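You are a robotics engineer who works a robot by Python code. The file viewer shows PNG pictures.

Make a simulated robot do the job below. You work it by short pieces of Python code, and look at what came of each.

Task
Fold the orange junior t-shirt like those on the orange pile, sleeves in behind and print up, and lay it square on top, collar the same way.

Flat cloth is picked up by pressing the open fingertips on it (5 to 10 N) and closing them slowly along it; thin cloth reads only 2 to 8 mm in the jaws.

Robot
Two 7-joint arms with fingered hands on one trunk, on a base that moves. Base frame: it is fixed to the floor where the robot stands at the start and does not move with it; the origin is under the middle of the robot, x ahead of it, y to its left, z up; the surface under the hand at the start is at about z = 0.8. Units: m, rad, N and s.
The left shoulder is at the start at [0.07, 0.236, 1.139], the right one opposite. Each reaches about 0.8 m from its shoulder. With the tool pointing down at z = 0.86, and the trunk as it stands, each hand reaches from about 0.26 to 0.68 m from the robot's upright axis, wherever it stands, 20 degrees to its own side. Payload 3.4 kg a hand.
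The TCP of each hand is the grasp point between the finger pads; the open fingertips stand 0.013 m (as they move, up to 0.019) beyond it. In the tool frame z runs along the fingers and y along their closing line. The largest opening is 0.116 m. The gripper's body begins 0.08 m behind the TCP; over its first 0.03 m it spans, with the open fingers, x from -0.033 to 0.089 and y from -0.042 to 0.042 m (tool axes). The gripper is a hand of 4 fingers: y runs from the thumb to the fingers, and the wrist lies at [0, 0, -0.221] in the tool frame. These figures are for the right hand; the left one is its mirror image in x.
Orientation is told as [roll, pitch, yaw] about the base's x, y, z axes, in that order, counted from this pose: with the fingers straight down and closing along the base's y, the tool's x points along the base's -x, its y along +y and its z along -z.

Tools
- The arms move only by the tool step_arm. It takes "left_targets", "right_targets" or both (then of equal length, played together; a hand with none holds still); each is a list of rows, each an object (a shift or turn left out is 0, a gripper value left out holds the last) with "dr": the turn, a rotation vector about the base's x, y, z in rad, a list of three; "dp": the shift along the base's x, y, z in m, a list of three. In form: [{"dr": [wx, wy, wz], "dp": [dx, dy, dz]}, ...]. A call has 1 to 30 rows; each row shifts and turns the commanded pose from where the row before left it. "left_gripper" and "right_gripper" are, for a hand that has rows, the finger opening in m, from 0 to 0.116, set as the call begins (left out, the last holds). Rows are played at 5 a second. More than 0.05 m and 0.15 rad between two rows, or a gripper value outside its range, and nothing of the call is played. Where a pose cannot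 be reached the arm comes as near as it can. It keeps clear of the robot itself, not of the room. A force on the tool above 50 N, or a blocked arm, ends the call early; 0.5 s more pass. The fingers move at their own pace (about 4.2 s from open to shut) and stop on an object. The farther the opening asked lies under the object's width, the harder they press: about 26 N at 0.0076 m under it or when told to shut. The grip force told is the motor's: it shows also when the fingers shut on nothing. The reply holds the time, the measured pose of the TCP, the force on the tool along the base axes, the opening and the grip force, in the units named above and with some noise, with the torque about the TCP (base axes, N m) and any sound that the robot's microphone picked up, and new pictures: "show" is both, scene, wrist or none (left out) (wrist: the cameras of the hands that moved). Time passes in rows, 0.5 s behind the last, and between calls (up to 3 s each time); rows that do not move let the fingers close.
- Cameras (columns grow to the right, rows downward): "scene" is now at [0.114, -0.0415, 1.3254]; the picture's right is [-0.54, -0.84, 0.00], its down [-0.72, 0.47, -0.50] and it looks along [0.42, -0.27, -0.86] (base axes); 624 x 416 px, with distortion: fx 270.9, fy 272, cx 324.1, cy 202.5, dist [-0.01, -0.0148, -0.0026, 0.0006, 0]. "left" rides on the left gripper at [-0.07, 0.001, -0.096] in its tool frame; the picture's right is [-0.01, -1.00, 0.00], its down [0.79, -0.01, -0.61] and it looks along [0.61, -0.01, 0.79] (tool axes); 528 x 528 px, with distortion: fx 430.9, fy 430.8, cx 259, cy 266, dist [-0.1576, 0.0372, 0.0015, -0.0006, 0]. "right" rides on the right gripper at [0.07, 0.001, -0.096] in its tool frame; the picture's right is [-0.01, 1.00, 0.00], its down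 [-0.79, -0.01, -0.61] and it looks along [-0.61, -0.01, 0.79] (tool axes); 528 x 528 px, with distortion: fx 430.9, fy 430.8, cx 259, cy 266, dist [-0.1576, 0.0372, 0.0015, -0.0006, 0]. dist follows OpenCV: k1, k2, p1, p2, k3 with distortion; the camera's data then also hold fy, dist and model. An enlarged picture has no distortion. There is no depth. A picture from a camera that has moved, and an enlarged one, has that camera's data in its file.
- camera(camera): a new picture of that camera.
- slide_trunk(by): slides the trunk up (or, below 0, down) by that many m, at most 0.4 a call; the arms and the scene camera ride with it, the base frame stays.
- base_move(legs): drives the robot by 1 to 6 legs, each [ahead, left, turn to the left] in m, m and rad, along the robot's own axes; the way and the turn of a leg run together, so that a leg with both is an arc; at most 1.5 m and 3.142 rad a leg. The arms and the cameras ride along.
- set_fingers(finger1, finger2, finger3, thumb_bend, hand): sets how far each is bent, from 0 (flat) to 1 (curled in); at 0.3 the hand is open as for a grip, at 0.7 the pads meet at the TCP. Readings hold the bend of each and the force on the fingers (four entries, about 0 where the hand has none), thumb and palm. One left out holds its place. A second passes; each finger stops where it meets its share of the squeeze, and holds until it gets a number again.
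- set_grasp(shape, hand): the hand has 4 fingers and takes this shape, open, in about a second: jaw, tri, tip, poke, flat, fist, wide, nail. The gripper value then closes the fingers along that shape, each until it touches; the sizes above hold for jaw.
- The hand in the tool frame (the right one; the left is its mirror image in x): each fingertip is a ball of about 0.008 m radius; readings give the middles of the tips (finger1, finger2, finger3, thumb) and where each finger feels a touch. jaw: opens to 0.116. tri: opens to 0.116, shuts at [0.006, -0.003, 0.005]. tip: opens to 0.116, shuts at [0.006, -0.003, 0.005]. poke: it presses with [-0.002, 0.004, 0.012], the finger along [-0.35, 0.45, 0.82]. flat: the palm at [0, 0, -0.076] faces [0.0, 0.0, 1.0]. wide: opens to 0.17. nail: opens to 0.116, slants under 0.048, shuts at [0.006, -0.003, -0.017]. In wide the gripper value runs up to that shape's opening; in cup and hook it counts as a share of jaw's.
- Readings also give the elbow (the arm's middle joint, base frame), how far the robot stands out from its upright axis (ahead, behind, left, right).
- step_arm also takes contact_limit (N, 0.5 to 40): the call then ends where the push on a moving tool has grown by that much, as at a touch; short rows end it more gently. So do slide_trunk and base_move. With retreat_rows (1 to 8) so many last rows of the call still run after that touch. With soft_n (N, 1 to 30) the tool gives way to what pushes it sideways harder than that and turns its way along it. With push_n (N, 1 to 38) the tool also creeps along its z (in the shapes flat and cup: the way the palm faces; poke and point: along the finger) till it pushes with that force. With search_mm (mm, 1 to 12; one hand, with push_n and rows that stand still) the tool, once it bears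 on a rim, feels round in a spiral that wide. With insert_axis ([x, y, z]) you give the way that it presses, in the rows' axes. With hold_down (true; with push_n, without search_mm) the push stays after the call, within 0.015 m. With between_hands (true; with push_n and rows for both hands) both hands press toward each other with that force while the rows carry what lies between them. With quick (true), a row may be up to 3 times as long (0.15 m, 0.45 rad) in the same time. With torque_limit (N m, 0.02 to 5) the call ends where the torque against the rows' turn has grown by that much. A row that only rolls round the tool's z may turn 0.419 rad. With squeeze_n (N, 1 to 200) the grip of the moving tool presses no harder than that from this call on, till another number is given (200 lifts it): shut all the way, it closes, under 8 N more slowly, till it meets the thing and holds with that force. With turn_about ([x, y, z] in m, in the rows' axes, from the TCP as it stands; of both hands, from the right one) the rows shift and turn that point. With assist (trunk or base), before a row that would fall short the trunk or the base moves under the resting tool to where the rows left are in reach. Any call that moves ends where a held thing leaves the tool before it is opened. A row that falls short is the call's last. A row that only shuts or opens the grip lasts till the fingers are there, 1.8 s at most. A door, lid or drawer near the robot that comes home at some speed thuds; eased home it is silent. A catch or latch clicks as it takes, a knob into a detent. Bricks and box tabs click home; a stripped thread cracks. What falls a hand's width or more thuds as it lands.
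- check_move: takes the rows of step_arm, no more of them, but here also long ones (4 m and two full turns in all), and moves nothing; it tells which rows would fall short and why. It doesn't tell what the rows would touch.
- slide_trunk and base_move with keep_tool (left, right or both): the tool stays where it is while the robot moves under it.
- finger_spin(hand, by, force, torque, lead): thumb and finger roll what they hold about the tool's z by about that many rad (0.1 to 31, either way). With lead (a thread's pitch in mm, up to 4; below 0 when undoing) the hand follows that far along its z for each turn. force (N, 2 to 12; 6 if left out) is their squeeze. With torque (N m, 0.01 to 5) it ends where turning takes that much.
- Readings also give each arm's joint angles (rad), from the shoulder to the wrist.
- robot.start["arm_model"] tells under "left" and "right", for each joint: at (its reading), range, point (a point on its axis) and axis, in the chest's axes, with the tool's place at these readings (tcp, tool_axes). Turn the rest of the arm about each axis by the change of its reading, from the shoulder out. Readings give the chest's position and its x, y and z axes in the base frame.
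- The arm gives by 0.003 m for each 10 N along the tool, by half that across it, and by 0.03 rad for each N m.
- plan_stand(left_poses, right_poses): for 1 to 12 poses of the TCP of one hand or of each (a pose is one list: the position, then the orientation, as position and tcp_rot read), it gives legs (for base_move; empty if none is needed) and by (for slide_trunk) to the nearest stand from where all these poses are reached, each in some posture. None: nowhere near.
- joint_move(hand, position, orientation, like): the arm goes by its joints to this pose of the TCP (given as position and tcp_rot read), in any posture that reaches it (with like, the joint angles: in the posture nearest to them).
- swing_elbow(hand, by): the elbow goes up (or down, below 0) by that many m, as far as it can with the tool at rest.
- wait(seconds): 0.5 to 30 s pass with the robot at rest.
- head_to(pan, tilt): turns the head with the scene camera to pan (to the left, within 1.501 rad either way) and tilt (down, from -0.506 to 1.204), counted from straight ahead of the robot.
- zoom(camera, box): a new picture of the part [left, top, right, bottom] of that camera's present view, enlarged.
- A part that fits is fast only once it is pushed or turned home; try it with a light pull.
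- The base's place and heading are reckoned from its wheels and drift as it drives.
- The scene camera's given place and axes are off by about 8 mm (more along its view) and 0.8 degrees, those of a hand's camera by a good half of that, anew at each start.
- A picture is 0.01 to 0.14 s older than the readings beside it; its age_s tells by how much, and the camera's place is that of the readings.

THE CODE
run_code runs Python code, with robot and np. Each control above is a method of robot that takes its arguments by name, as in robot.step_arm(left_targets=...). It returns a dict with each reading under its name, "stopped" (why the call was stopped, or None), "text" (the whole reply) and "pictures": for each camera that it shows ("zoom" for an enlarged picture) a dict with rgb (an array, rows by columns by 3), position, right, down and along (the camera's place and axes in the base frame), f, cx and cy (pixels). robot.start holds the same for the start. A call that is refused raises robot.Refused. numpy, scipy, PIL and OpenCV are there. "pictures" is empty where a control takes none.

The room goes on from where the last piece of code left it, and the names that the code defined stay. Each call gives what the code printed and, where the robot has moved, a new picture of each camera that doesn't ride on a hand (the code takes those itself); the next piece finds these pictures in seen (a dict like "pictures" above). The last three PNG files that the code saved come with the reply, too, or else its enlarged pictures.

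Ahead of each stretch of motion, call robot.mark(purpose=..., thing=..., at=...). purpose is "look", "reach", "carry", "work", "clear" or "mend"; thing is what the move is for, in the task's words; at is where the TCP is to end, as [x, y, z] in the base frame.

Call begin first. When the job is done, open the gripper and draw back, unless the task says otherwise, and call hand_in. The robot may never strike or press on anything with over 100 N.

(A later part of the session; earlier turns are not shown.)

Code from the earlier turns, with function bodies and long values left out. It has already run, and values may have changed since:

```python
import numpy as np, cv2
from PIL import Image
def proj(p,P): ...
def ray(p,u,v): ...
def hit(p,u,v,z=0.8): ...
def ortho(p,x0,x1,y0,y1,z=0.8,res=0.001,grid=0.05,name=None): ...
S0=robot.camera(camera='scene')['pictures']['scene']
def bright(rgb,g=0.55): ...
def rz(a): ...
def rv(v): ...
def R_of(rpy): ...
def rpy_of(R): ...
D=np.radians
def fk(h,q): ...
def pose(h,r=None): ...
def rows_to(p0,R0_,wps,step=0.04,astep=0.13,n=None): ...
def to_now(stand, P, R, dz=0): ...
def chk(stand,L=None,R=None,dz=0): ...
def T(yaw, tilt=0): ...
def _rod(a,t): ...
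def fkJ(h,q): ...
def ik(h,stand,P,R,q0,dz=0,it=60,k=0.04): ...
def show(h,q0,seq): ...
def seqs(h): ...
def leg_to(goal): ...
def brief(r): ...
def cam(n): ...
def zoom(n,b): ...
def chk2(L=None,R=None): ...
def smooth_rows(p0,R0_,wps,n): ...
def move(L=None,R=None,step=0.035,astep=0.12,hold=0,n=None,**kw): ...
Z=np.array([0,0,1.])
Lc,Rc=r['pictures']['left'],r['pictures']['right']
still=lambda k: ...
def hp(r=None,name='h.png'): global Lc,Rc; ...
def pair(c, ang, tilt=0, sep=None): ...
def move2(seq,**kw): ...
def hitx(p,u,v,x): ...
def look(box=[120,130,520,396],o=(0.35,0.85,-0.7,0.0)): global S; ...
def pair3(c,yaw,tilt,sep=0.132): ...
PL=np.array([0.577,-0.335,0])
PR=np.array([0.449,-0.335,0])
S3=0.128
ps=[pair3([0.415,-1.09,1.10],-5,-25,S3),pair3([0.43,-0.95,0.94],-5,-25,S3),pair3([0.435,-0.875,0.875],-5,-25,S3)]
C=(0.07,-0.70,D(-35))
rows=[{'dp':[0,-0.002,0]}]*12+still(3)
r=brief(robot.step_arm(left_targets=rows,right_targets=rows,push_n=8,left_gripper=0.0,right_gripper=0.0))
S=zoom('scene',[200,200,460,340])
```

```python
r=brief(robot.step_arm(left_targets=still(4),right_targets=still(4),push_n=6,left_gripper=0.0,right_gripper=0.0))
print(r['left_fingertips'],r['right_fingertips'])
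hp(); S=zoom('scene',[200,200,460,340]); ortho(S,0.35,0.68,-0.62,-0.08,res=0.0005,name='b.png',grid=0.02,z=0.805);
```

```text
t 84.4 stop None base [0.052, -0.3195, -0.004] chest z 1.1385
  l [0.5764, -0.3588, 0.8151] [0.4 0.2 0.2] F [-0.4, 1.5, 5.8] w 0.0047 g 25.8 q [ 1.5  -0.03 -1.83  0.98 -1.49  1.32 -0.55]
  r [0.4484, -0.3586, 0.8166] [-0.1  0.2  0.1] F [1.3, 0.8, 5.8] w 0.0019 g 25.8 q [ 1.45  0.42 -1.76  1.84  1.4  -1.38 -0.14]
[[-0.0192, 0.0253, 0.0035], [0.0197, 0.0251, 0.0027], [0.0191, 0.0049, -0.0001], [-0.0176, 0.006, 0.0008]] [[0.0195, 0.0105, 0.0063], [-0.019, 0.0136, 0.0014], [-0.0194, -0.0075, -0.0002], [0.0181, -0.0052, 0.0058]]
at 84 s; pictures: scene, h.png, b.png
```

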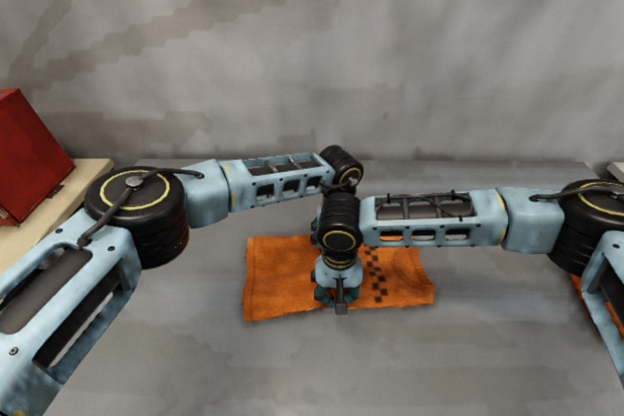

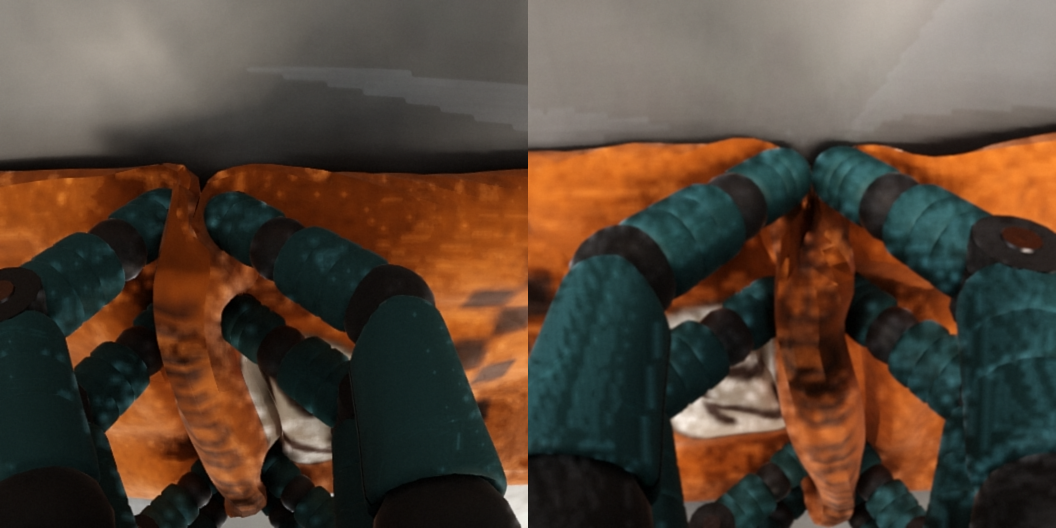

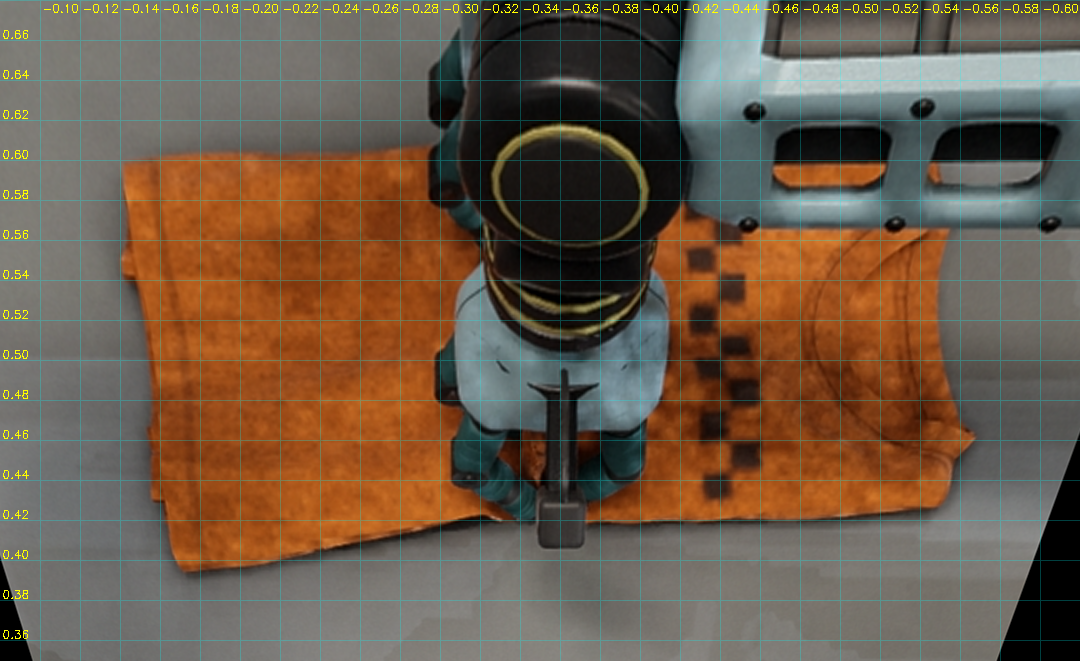

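```python
def move3(seq,**kw):
    ps=[pair3(*s,S3) for s in seq]; return move(L=[p[0] for p in ps],R=[p[1] for p in ps],**kw)
def chk3(seq):
    ps=[pair3(*s,S3) for s in seq]; return chk2(L=[p[0] for p in ps],R=[p[1] for p in ps])
seq=[([0.5125,-0.37,0.85],0,-2),([0.513,-0.41,0.94],2,-9)]
seq2=[([0.525,-0.435,1.04],12,-18),([0.545,-0.44,1.115],30,-24)]
print(chk3(seq+seq2))
robot.mark(purpose='work',thing='orange junior t-shirt, fold in half',at=[0.49,-0.472,1.115])
r=move3(seq,step=0.018)
hp(); S=zoom('scene',[200,170,480,357]); Image.fromarray(S['rgb']).resize((1248,832),Image.LANCZOS).save('a.png')
```

```text
every row is in reach
t 87.6 stop None base [0.052, -0.3195, -0.004] chest z 1.1381
  l [0.5777, -0.4087, 0.9375] [-9.2  0.   1.8] F [0.0, 0.0, 0.4] w 0.0043 g 26.0 q [ 1.66 -0.02 -1.65  1.02 -1.38  1.41 -0.5 ]
  r [0.4493, -0.4128, 0.9369] [-9.1  0.1  2. ] F [0.2, -0.1, -0.9] w 0.0012 g 25.8 q [ 1.69  0.52 -1.63  1.95  1.64 -1.69 -0.19]
at 90 s; pictures: scene, h.png, a.png
```

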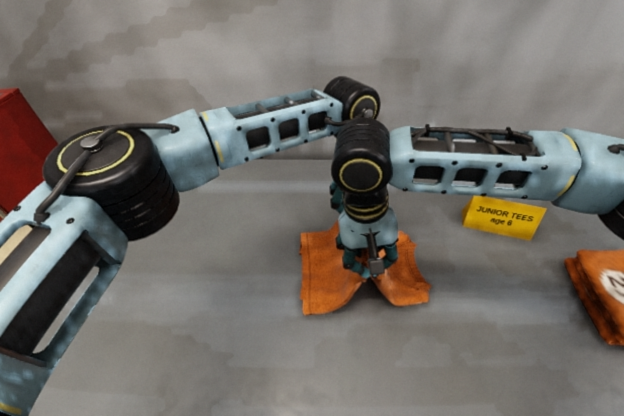

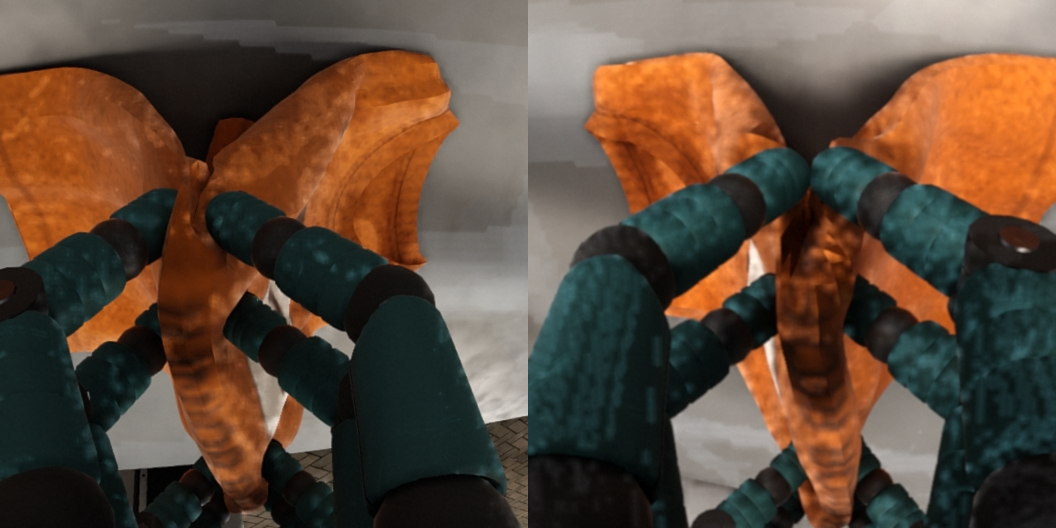

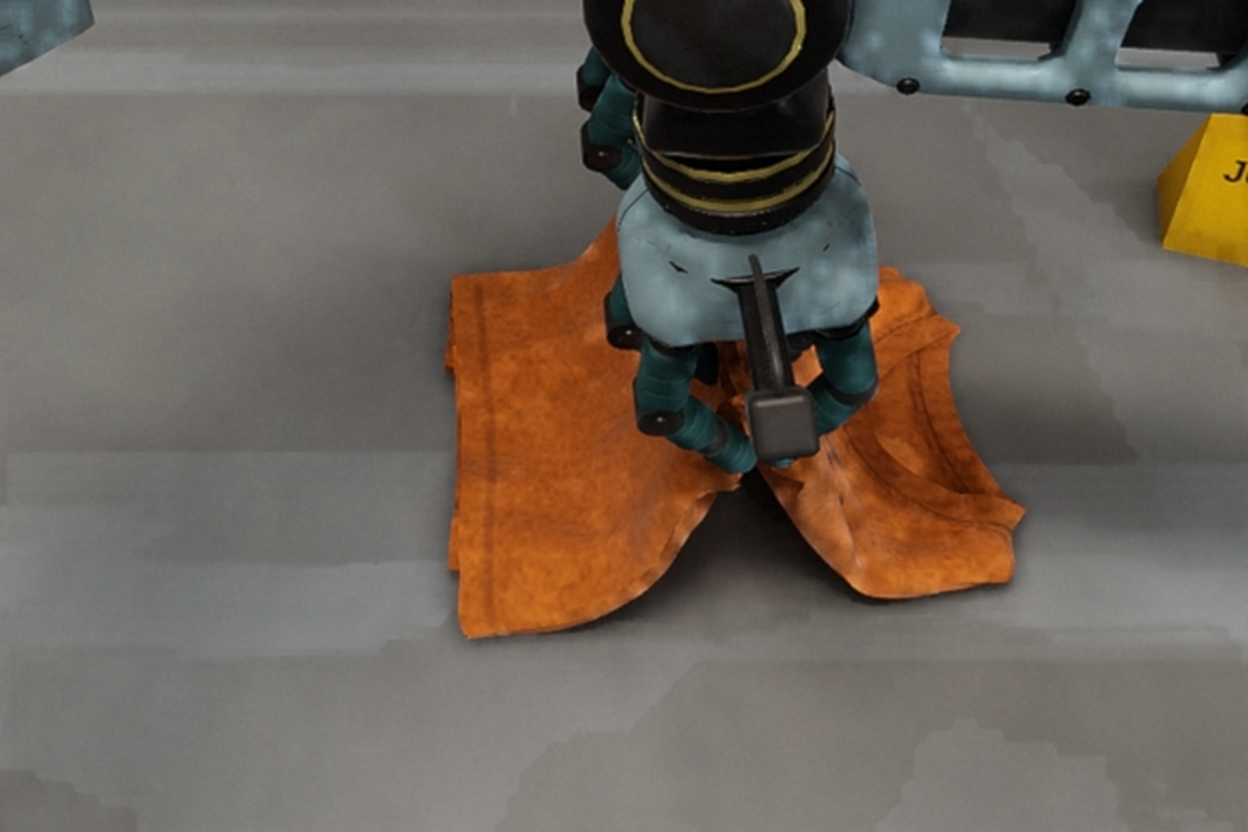

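```python
ps=pair3([0.513,-0.41,0.938],2,-9,S3); cmd={'left':ps[0],'right':ps[1]}
r=move3(seq2,step=0.018,astep=0.06,hold=2); cmd={}
hp(); S=zoom('scene',[220,100,520,330]); Image.fromarray(bright(S['rgb'],0.8)).resize((1248,832),Image.LANCZOS).save('a.png')
```

```text
t 98.1 stop None base [0.052, -0.3195, -0.004] chest z 1.1385
  l [0.6014, -0.4082, 1.1148] [-24.3  -0.3  29.7] F [-0.1, 0.3, 1.6] w 0.0037 g 26.2 q [ 1.92  0.1  -1.49  1.1  -1.32  1.4  -0.  ]
  r [0.4901, -0.4717, 1.1143] [-24.2  -0.1  30.1] F [0.2, -0.4, -2.3] w 0.0012 g 25.8 q [ 2.32  0.5  -1.83  1.81  1.89 -1.81 -0.93]
at 98 s; pictures: scene, h.png, a.png
```

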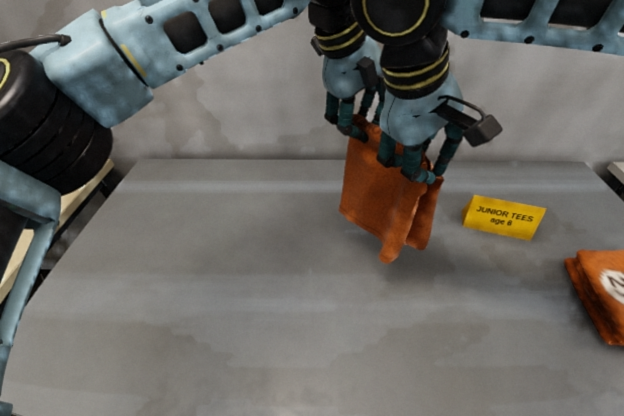

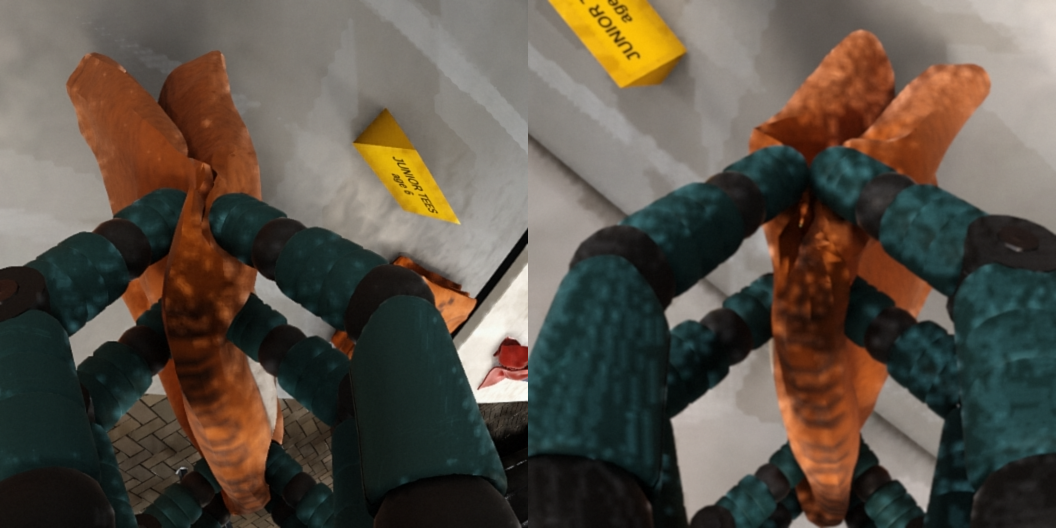

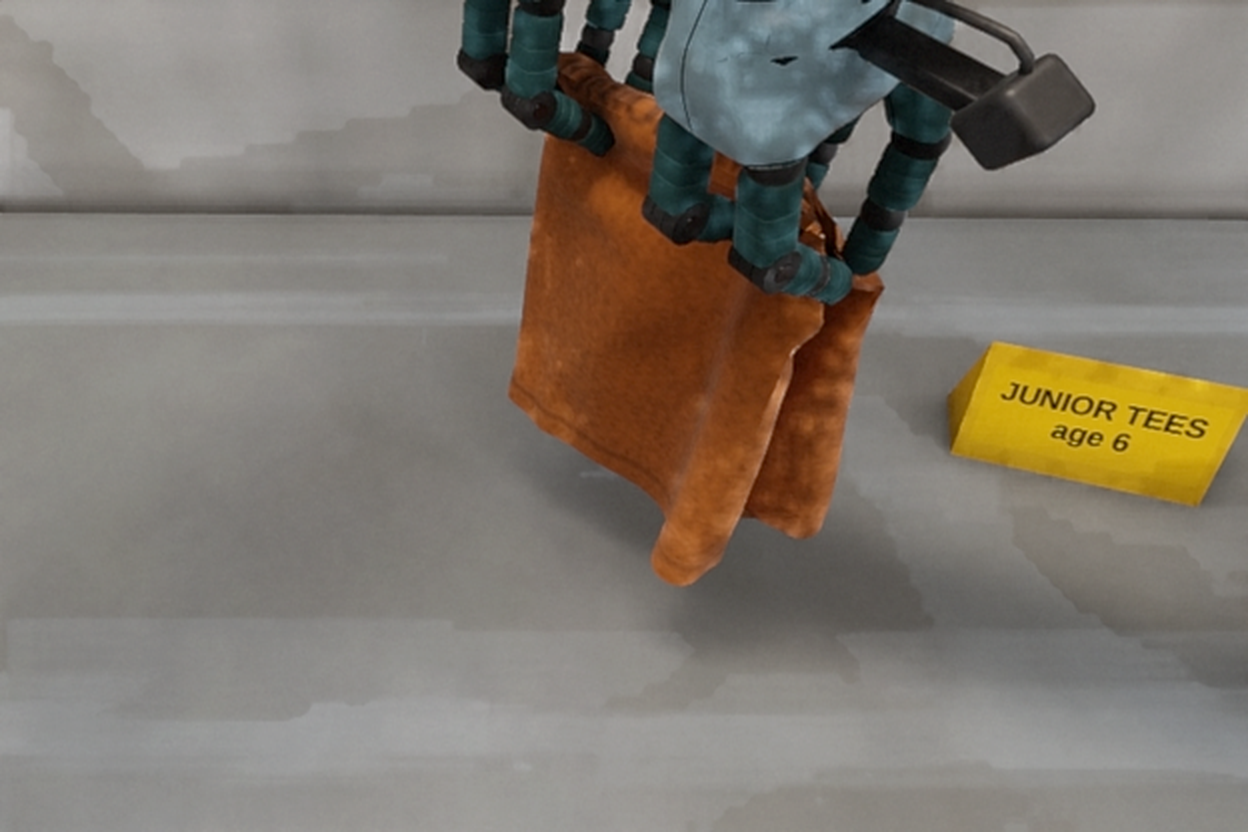

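```python
robot.mark(purpose='carry',thing='orange junior t-shirt to the orange pile',at=[0.35,-1.08,1.115])
print(leg_to(C))
r=brief(robot.base_move(legs=[leg_to(C)]))
hp(); S=zoom('scene',[200,100,500,380]); Image.fromarray(bright(S['rgb'],0.8)).resize((1248,832),Image.LANCZOS).save('a.png')
```

```text
[0.13435234823331277, -0.362753676895469, -0.6068652381980153]
t 101.0 stop None base [0.0735, -0.7057, -0.613] chest z 1.1385
  l [0.4757, -1.0883, 1.1143] [-24.2  -0.2  -4.8] F [-0.1, 0.4, 2.0] w 0.0034 g 25.3 q [ 1.92  0.1  -1.49  1.1  -1.32  1.4   0.  ]
  r [0.3474, -1.0773, 1.1129] [-24.    0.   -4.9] F [0.2, -0.9, -2.5] w 0.0012 g 26.3 q [ 2.32  0.5  -1.83  1.81  1.89 -1.81 -0.93]
at 104 s; pictures: scene, h.png, a.png
```

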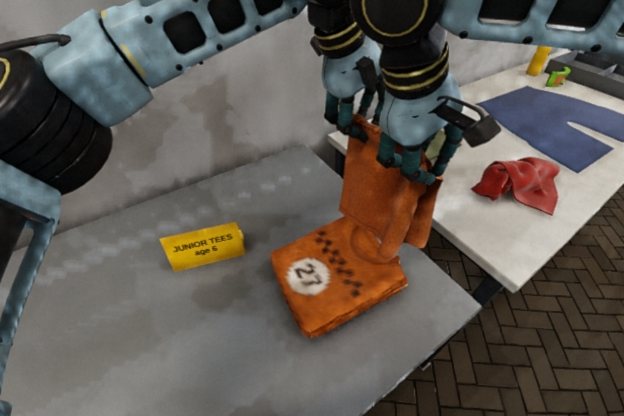

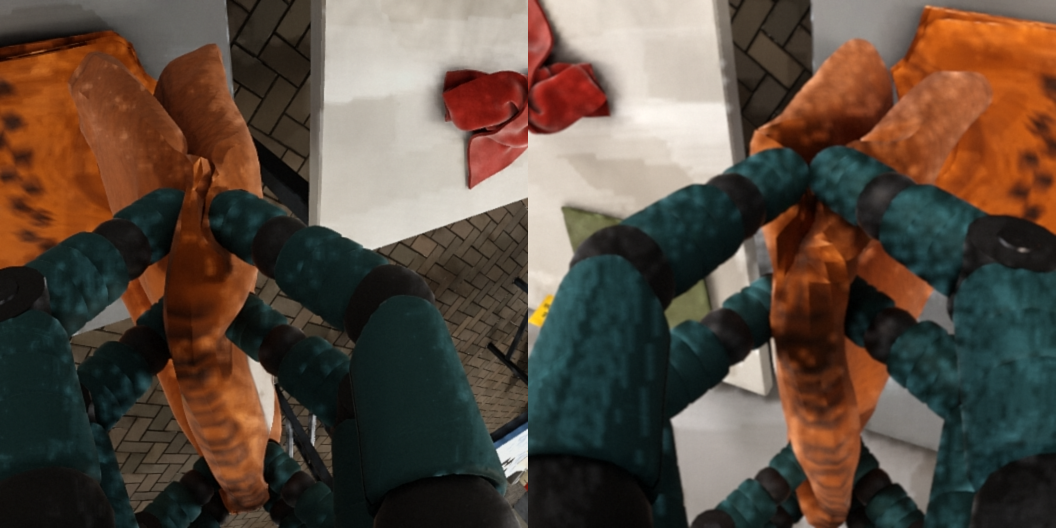

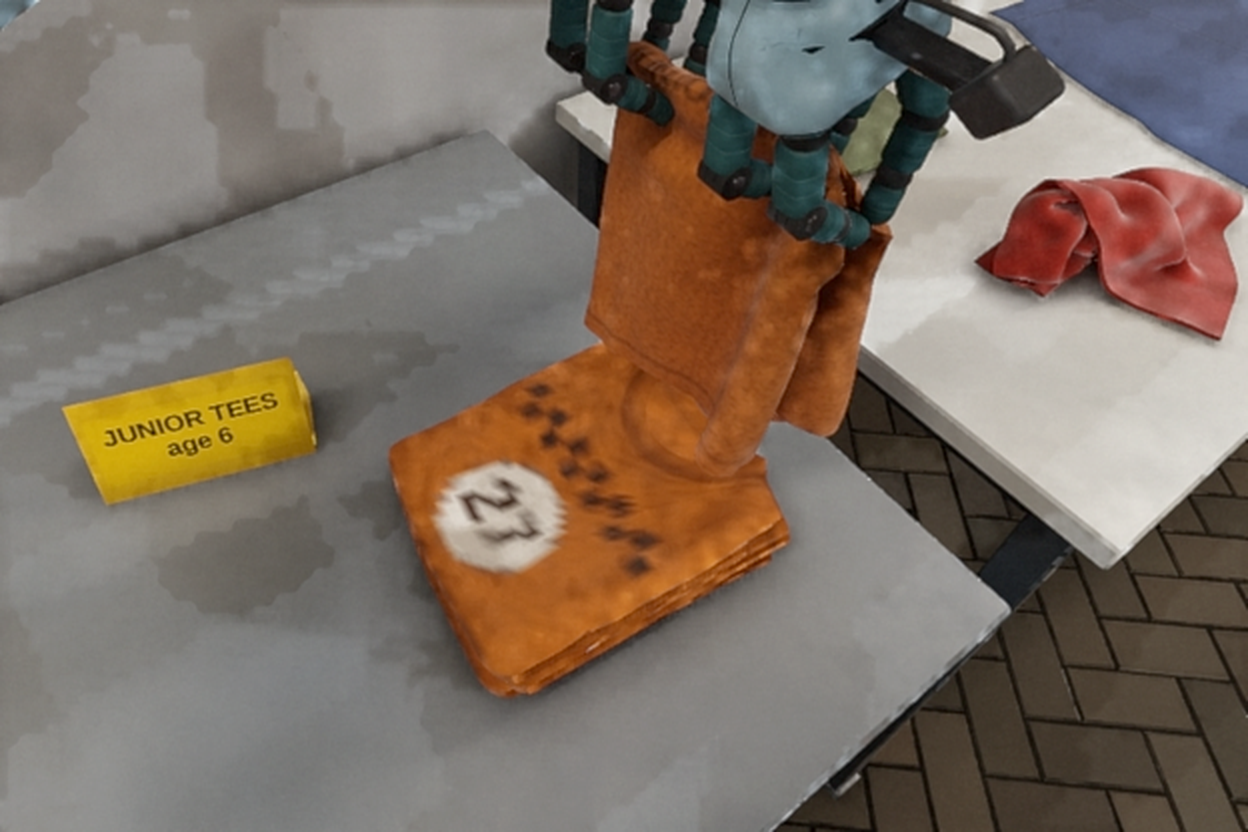

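```python
SP=zoom('scene',[255,205,425,345]); 
LP=zoom('left',[0,0,270,270]); RP=zoom('right',[270,0,528,258])
zz=0.845
o=(0.27,0.60,-1.16,-0.78)
a=ortho(SP,*o,z=zz,res=0.0007,grid=0.02); b=ortho(Lc,*o,z=zz,res=0.0007,grid=0.02); c=ortho(Rc,*o,z=zz,res=0.0007,grid=0.02)
Image.fromarray(np.hstack([a,b,c])).save('b.png')
Image.fromarray(SP['rgb']).resize((1248,832),Image.LANCZOS).save('a.png')
Image.fromarray(np.hstack([LP['rgb'],RP['rgb']])).save('h.png')
```

```text
at 104 s; pictures: b.png, a.png, h.png
```

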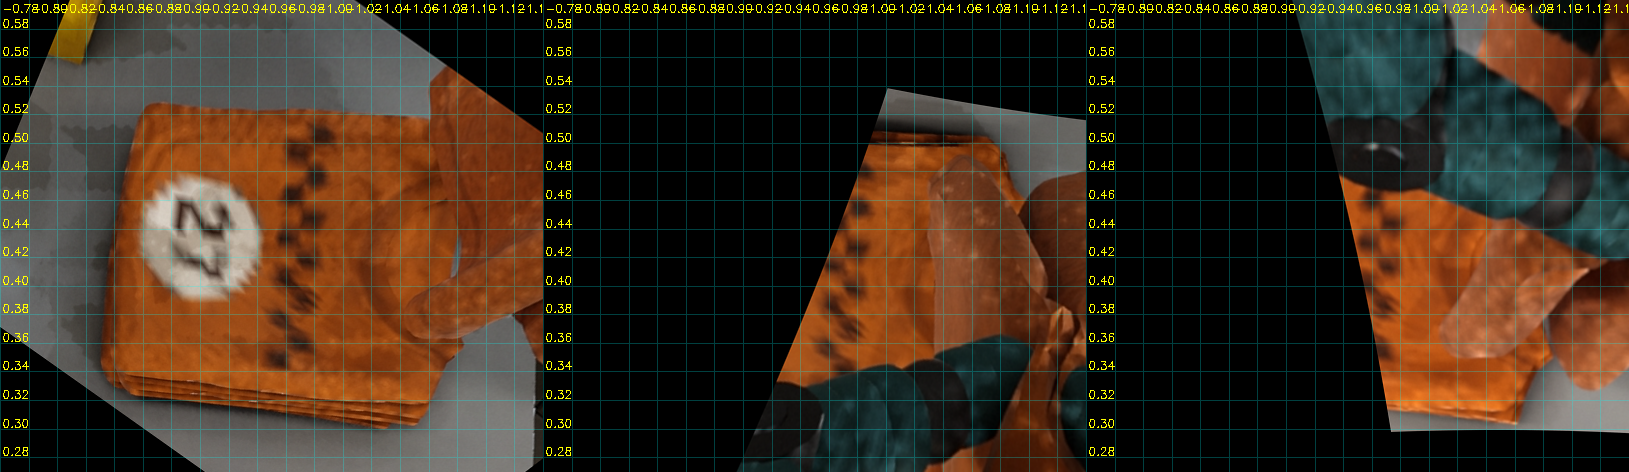

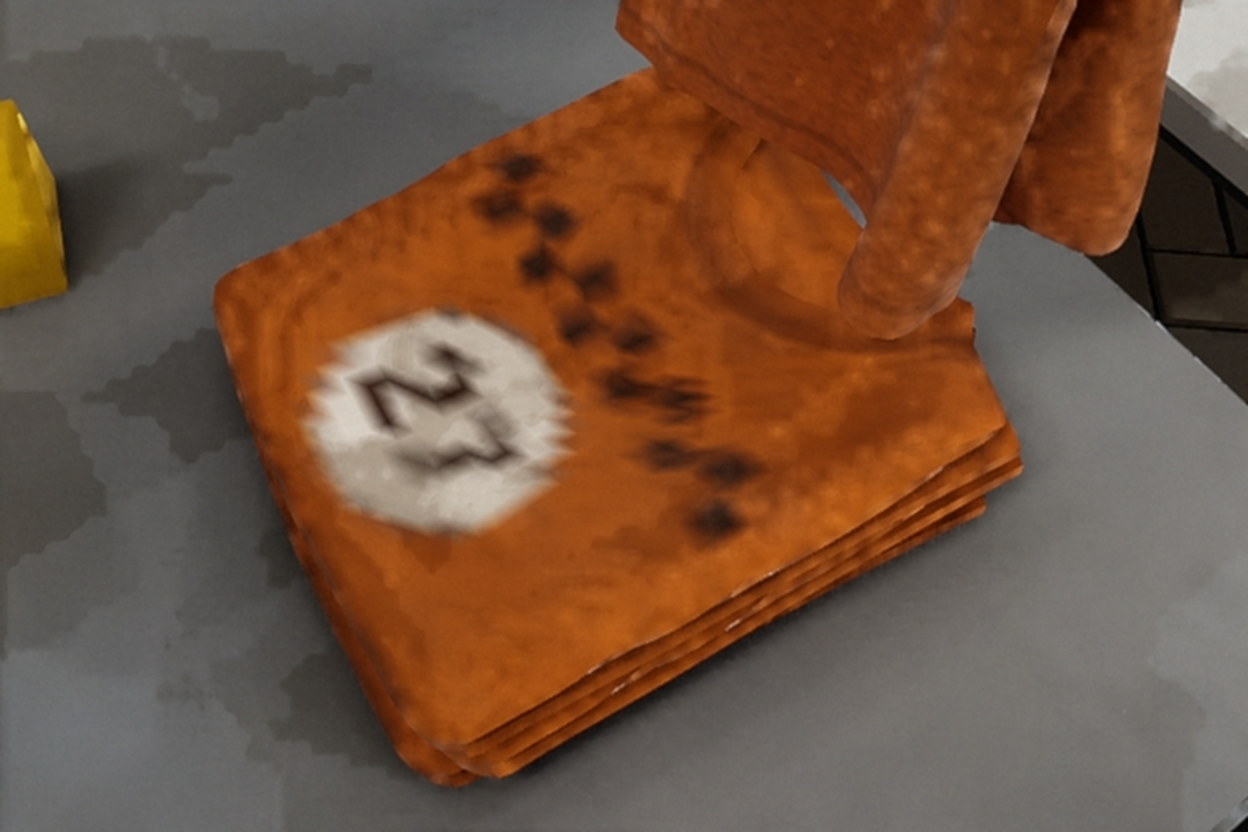

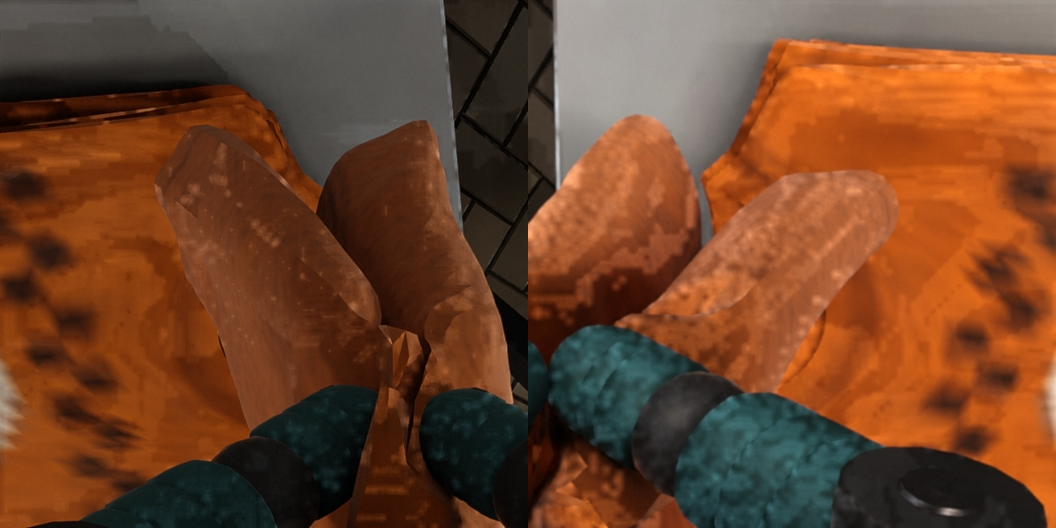

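```python
def tri(*obs):
    Am=np.zeros((3,3));b=np.zeros(3);Ls=[]
    for p,u,v in obs:
        d=ray(p,u,v);d/=np.linalg.norm(d);M=np.eye(3)-np.outer(d,d);Am+=M;b+=M@p['position'];Ls.append((M,p['position']))
    X=np.linalg.solve(Am,b); return np.round(X,3),np.round([np.linalg.norm(M@(X-c)) for M,c in Ls],4)
for n,s,l in(('#1',(517,166),(25,186)),('#3',(552,220),(47,250)),('#5',(592,279),(75,322)),('#7',(634,332),(97,380))):
    print(n,tri((SP,s[0]/2,s[1]/2),(LP,*l)))
for n,s,rr,l in(('#5',(592,279),(437,440),(75,322)),('#7',(634,332),(418,398),(97,380))):
    pass
print('near collar corner',tri((SP,1004/2,425/2),(RP,780-528,68)))
print('collar pt',tri((SP,972/2,345/2),(RP,706-528,180)))
print('hem far',tri((SP,616/2,30/2),(LP,160,185)),'hem near',tri((SP,850/2,315/2),(RP,890-528,195)))
print('shoulder near',tri((SP,1105/2,252/2),(RP,640-528,117)))
Sn=cam('scene')
a=ortho(Sn,0.15,0.75,-1.3,-0.6,z=0.8,res=0.001); b=ortho(S0,0.15,0.75,-1.3,-0.6,z=0.8,res=0.001)
Image.fromarray(np.hstack([a,b])).save('a.png')
a=ortho(Lc,0.15,0.75,-1.3,-0.9,z=0.8,res=0.001); b=ortho(Rc,0.15,0.75,-1.3,-0.9,z=0.8,res=0.001)
Image.fromarray(np.hstack([a,b])).save('b.png')
print(Lc['position'],Rc['position'],Sn['position'])
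```

```text
#1 (array([ 0.488, -1.001,  0.866]), array([0.0069, 0.0069]))
#3 (array([ 0.464, -0.999,  0.862]), array([0.0062, 0.0062]))
#5 (array([ 0.435, -0.996,  0.861]), array([0.0069, 0.0069]))
#7 (array([ 0.409, -0.995,  0.862]), array([0.0068, 0.0068]))
near collar corner (array([ 0.315, -1.078,  0.846]), array([0.002, 0.002]))
collar pt (array([ 0.358, -1.111,  0.812]), array([0.0016, 0.0016]))
hem far (array([ 0.491, -1.046,  0.912]), array([0.0063, 0.0063])) hem near (array([ 0.35 , -1.03 ,  0.909]), array([0.0054, 0.0054]))
shoulder near (array([ 0.322, -1.113,  0.91 ]), array([0.0025, 0.0025]))
[ 0.5489 -1.053   1.2028] [ 0.2824 -1.0303  1.2018] [ 0.1889 -0.7868  1.3441]
at 104 s; pictures: a.png, b.png
```

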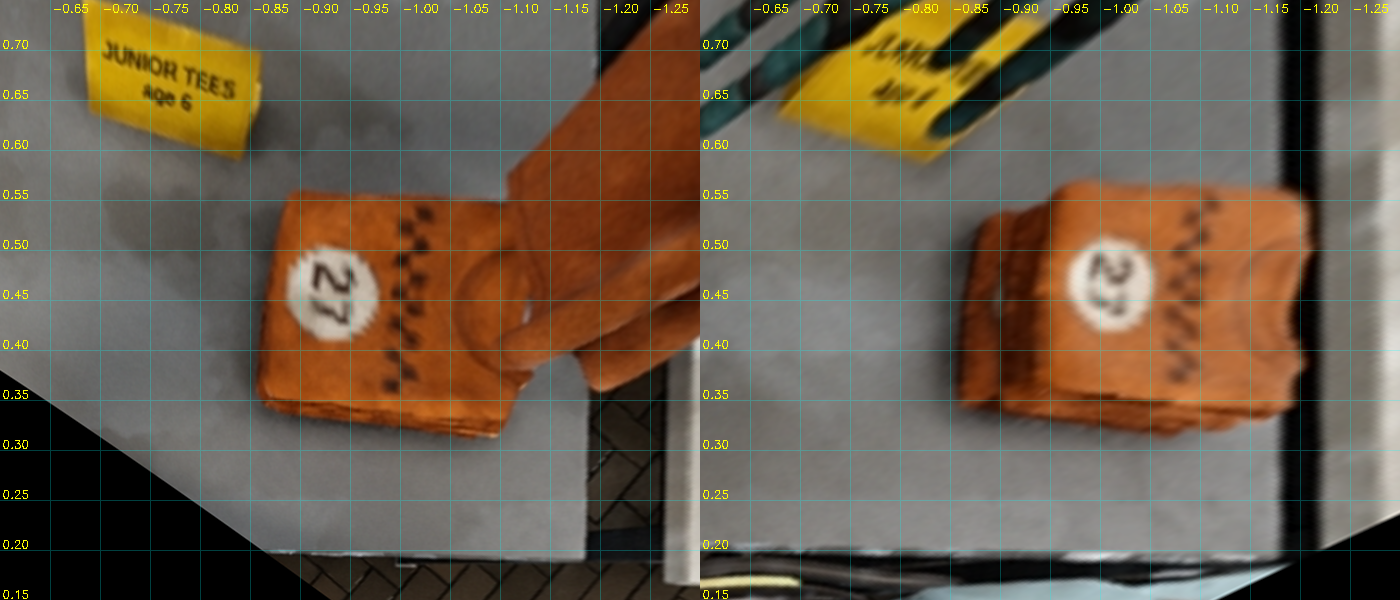

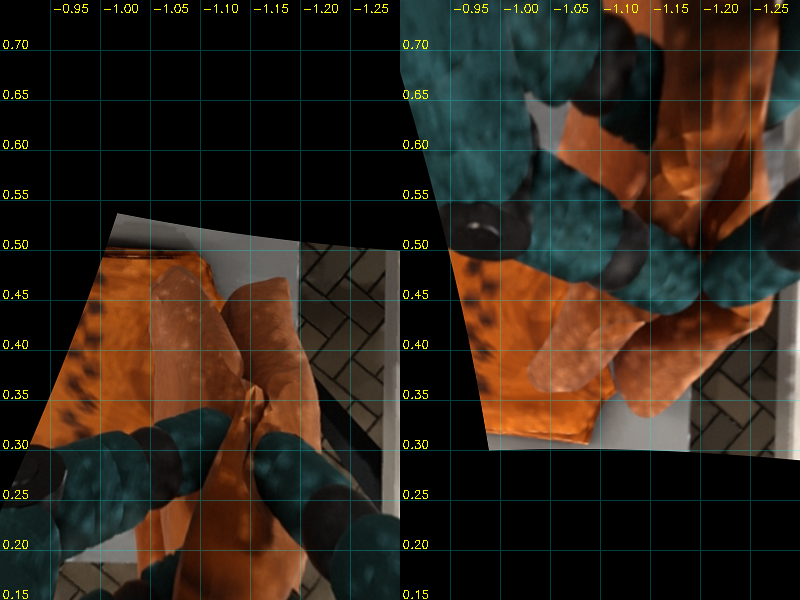

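```python
print(r['left_fingertips'],r['right_fingertips'])
def onax(y,z,dx=0): return [0.428+0.114*(y+0.865)+dx,y,z]
YW=-9
seq=[(onax(-1.135,1.085),-8,-31),(onax(-1.14,1.06),YW,-33),(onax(-1.10,1.035),YW,-33),(onax(-1.02,0.975),YW,-32)]
seq2=[(onax(-0.95,0.918),YW,-31),(onax(-0.90,0.888),YW,-30),(onax(-0.885,0.89),YW,-28),(onax(-0.86,0.95),YW,-20)]
print(chk3(seq+seq2))
qs={h:np.array(r[h+'_joint angles']) for h in('left','right')}; stn=tuple(r['robot x, y, heading'])
for s in seq+seq2:
    ps=pair3(*s,S3)
    for i,h in enumerate(('left','right')):
        qs[h],e,m,pt=ik(h,stn,*ps[i],qs[h]); print(h[0],np.round(qs[h],2),'%.3f %.2f'%(e,m.min()),end='  ')
    print()
```

```text
[[-0.0194, 0.023, 0.0034], [0.0191, 0.0242, 0.0033], [0.0195, 0.0036, 0.0005], [-0.0193, 0.0057, 0.0011]] [[0.0194, 0.0112, 0.0059], [-0.0185, 0.0127, -0.0003], [-0.0194, -0.0075, -0.0002], [0.0181, -0.0055, 0.005]]
every row is in reach
l [ 1.83 -0.   -1.51  0.99 -1.34  1.22 -0.08] 0.000 0.40  r [ 2.33  0.55 -1.98  1.89  1.77 -1.77 -0.9 ] 0.000 0.24  
l [ 1.77  0.02 -1.51  1.04 -1.38  1.15 -0.09] 0.000 0.42  r [ 2.29  0.54 -2.02  1.92  1.72 -1.75 -0.84] 0.000 0.26  
l [ 1.72  0.21 -1.52  1.32 -1.45  1.11  0.01] 0.000 0.61  r [ 2.26  0.43 -2.01  1.95  1.75 -1.71 -0.7 ] 0.000 0.30  
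l [ 1.6   0.51 -1.53  1.71 -1.59  1.06  0.09] 0.000 0.80  r [ 2.14  0.19 -1.98  1.94  1.78 -1.64 -0.45] 0.000 0.37  
l [ 1.43  0.76 -1.52  1.95 -1.72  1.03  0.08] 0.000 0.57  r [ 1.96 -0.03 -1.95  1.84  1.73 -1.63 -0.28] 0.000 0.37  
l [ 1.3   0.93 -1.47  2.07 -1.78  1.02  0.03] 0.000 0.44  r [ 1.82 -0.18 -1.91  1.72  1.67 -1.67 -0.2 ] 0.000 0.23  
l [ 1.29  0.96 -1.44  2.1  -1.77  1.08  0.02] 0.000 0.42  r [ 1.81 -0.19 -1.89  1.7   1.68 -1.67 -0.19] 0.000 0.21  
l [ 1.54  0.96 -1.47  2.11 -1.56  1.29  0.04] 0.000 0.41  r [ 1.97 -0.14 -1.77  1.73  1.85 -1.6  -0.24] 0.000 0.26
at 104 s; pictures: scene
```

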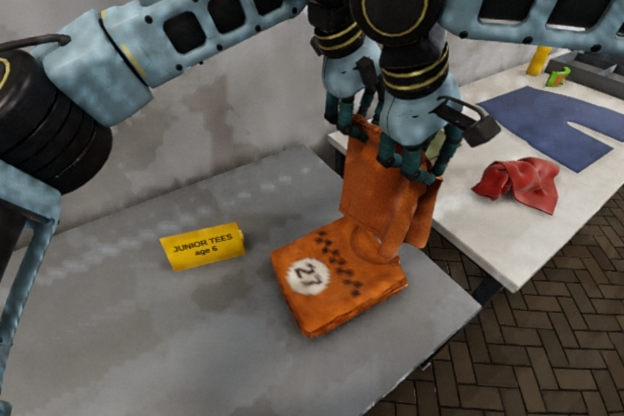

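```python
YW=-10.5
robot.mark(purpose='carry',thing='orange junior t-shirt onto the orange pile',at=[0.361,-0.888,0.888])
seq=[(onax(-1.13,1.088),-9,-31),(onax(-1.14,1.06),YW,-33)]
r=move3(seq,step=0.015,astep=0.05)
hp(); S=zoom('scene',[250,140,490,360]); Image.fromarray(bright(S['rgb'],0.8)).resize((1248,832),Image.LANCZOS).save('a.png')
```

```text
t 105.8 stop None base [0.0735, -0.7058, -0.613] chest z 1.139
  l [0.4595, -1.1507, 1.0601] [-33.    0.  -10.6] F [0.4, 0.2, 3.2] w 0.0034 g 26.2 q [ 1.76  0.   -1.5   1.   -1.38  1.16 -0.13]
  r [0.3336, -1.1272, 1.0602] [-33.    0.  -10.5] F [0.8, -1.3, -2.6] w 0.0012 g 26.2 q [ 2.32  0.52 -2.04  1.91  1.74 -1.74 -0.83]
at 107 s; pictures: scene, h.png, a.png
```

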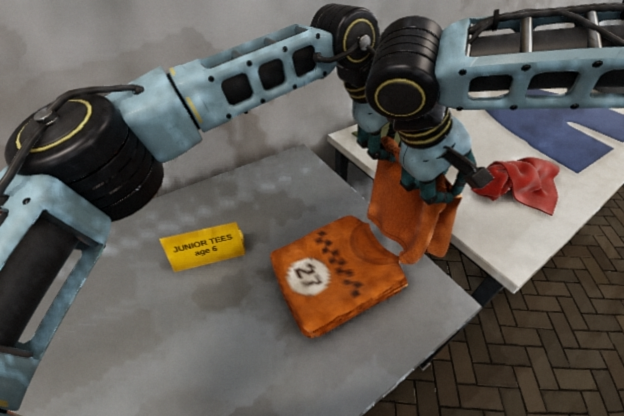

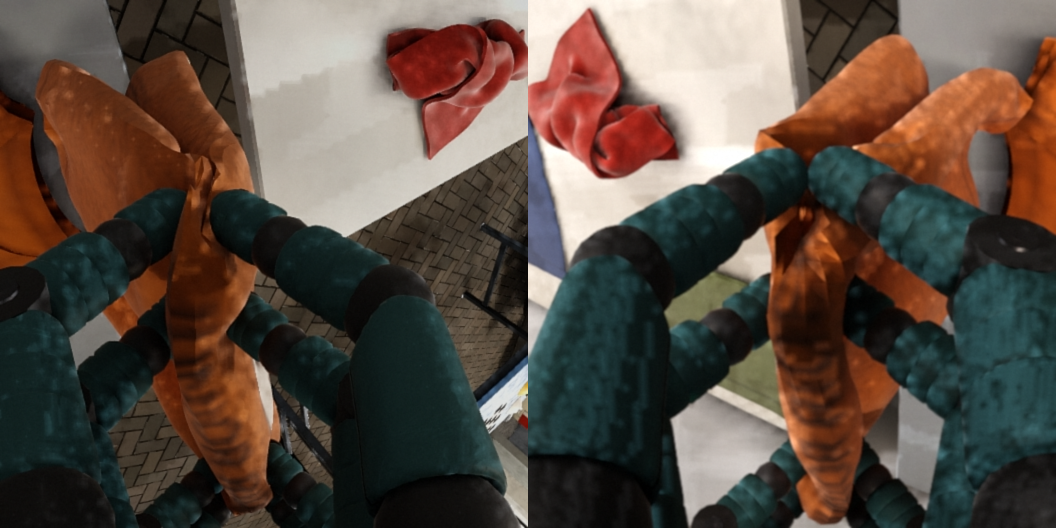

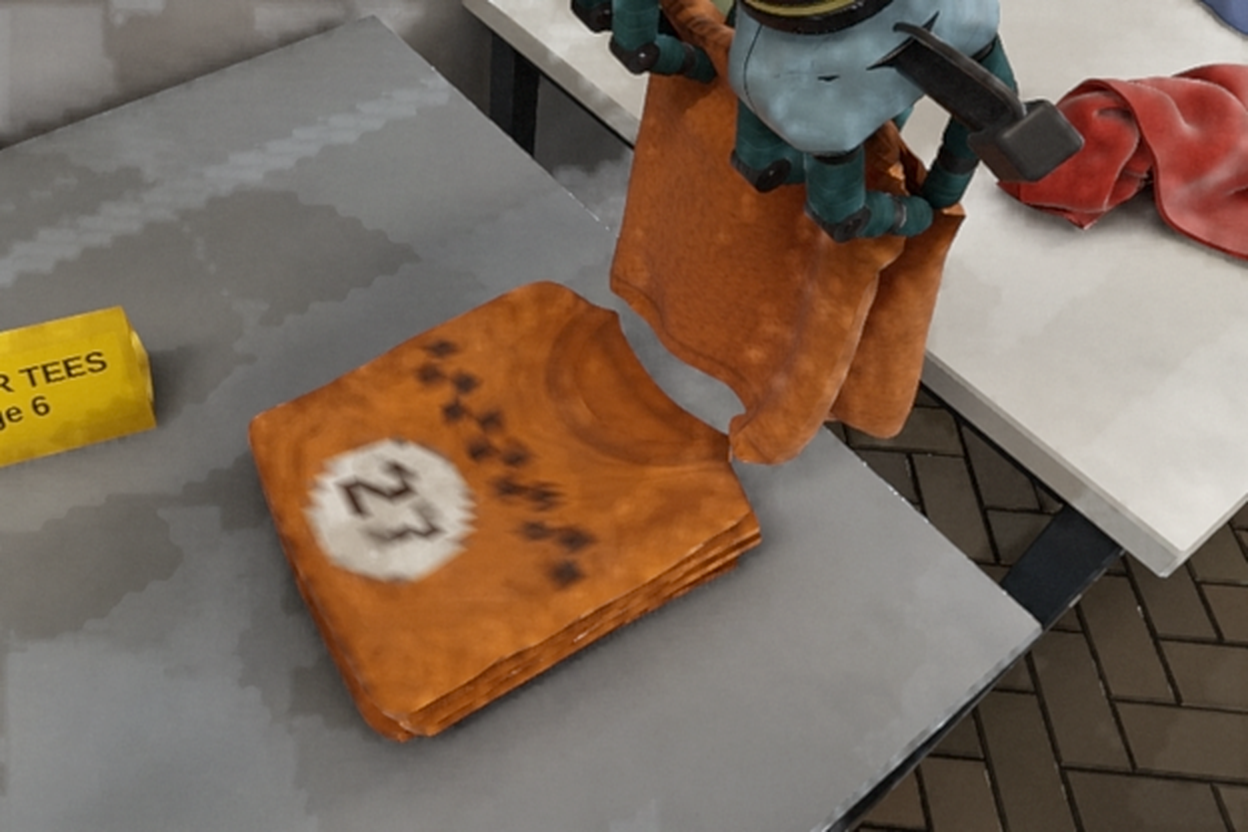

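```python
ps=pair3(onax(-1.14,1.06),YW,-33,S3); cmd={'left':ps[0],'right':ps[1]}
seq=[(onax(-1.13,1.043),YW,-33),(onax(-1.085,1.015),YW,-33),(onax(-1.01,0.962),YW,-32)]
r=move3(seq,step=0.014,astep=0.05); cmd={}
hp(); S=zoom('scene',[250,170,490,360]); Image.fromarray(bright(S['rgb'],0.8)).resize((1248,832),Image.LANCZOS).save('a.png')
```

```text
t 110.6 stop None base [0.0735, -0.7058, -0.613] chest z 1.1383
  l [0.4745, -1.0201, 0.9623] [-32.    0.2 -10.3] F [0.4, 0.0, 3.0] w 0.0034 g 25.8 q [ 1.64  0.54 -1.62  1.73 -1.55  0.99  0.07]
  r [0.349, -0.9974, 0.9624] [-32.    0.2 -10.4] F [0.4, -1.3, -3.1] w 0.0012 g 26.1 q [ 2.13  0.15 -2.    1.92  1.79 -1.62 -0.41]
at 113 s; pictures: scene, h.png, a.png
```

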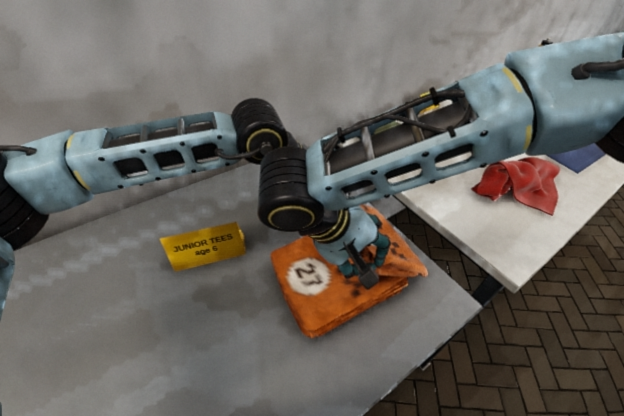

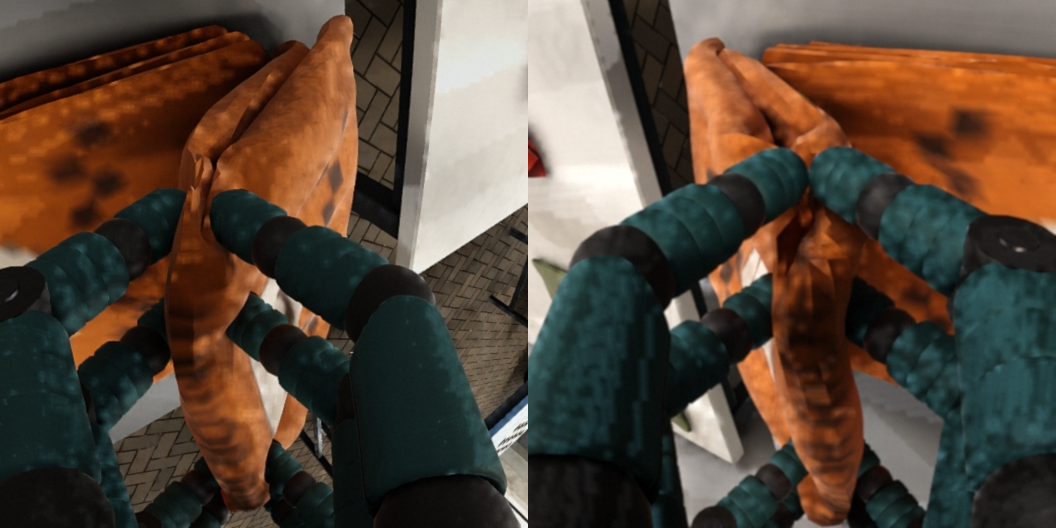

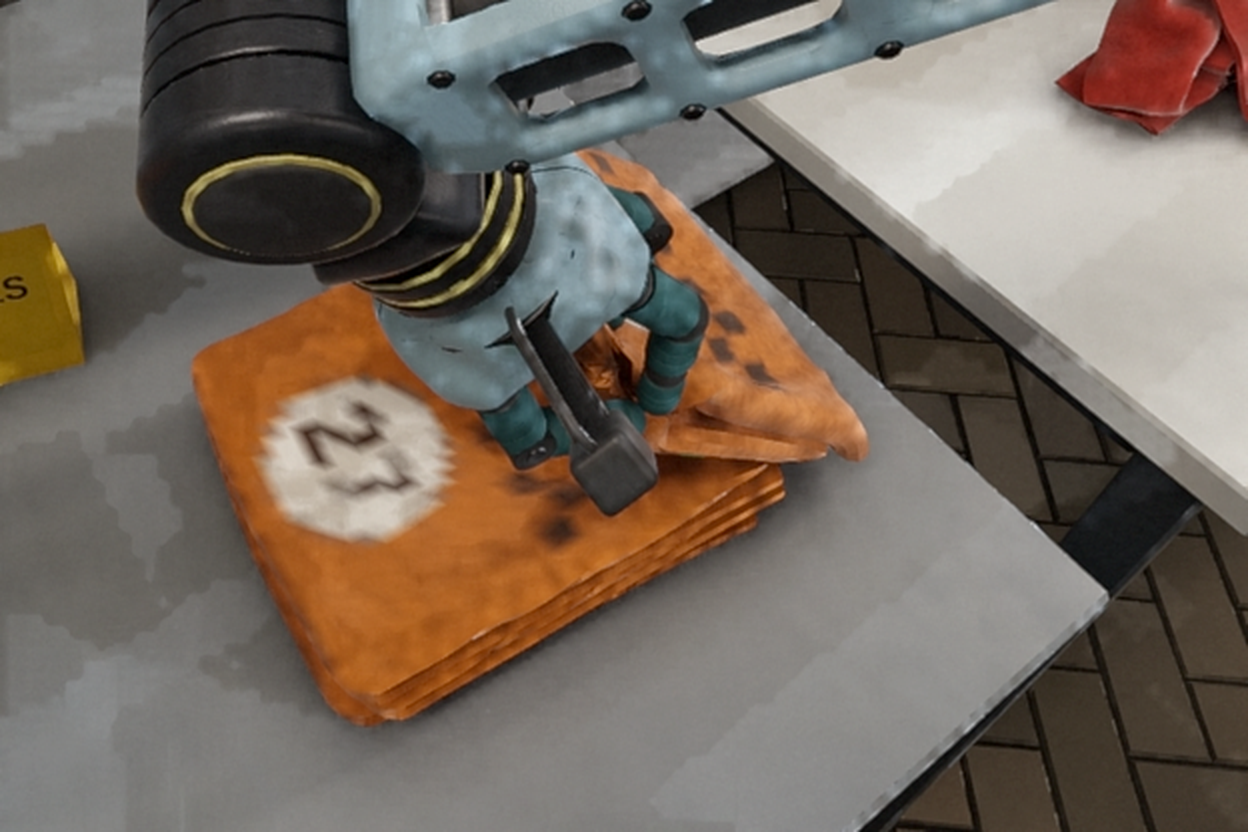

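```python
ps=pair3(onax(-1.01,0.962),YW,-32,S3); cmd={'left':ps[0],'right':ps[1]}
seq=[(onax(-0.955,0.922),YW,-31),(onax(-0.905,0.893),YW,-30)]
r=move3(seq,step=0.012,astep=0.05); cmd={}
hp(); S=zoom('scene',[250,190,470,360]); Image.fromarray(bright(S['rgb'],0.8)).resize((1248,832),Image.LANCZOS).save('a.png')
o=(0.27,0.60,-1.16,-0.78); zz=0.865
a=ortho(S,*o,z=zz,res=0.0007,grid=0.02); b=ortho(Lc,*o,z=zz,res=0.0007,grid=0.02); c=ortho(Rc,*o,z=zz,res=0.0007,grid=0.02)
Image.fromarray(np.hstack([a,b,c])).save('b.png')
```

```text
t 120.1 stop None base [0.0735, -0.7058, -0.613] chest z 1.1385
  l [0.4859, -0.9151, 0.893] [-30.   -0.1 -10.4] F [0.3, -0.5, 3.2] w 0.0034 g 26.3 q [ 1.56  0.88 -1.73  2.05 -1.68  0.9   0.04]
  r [0.3607, -0.892, 0.8932] [-30.2  -0.1 -10.4] F [0.2, -0.5, -1.4] w 0.0012 g 26.0 q [ 1.96 -0.2  -1.99  1.74  1.8  -1.56 -0.21]
at 121 s; pictures: scene, h.png, a.png, b.png
```

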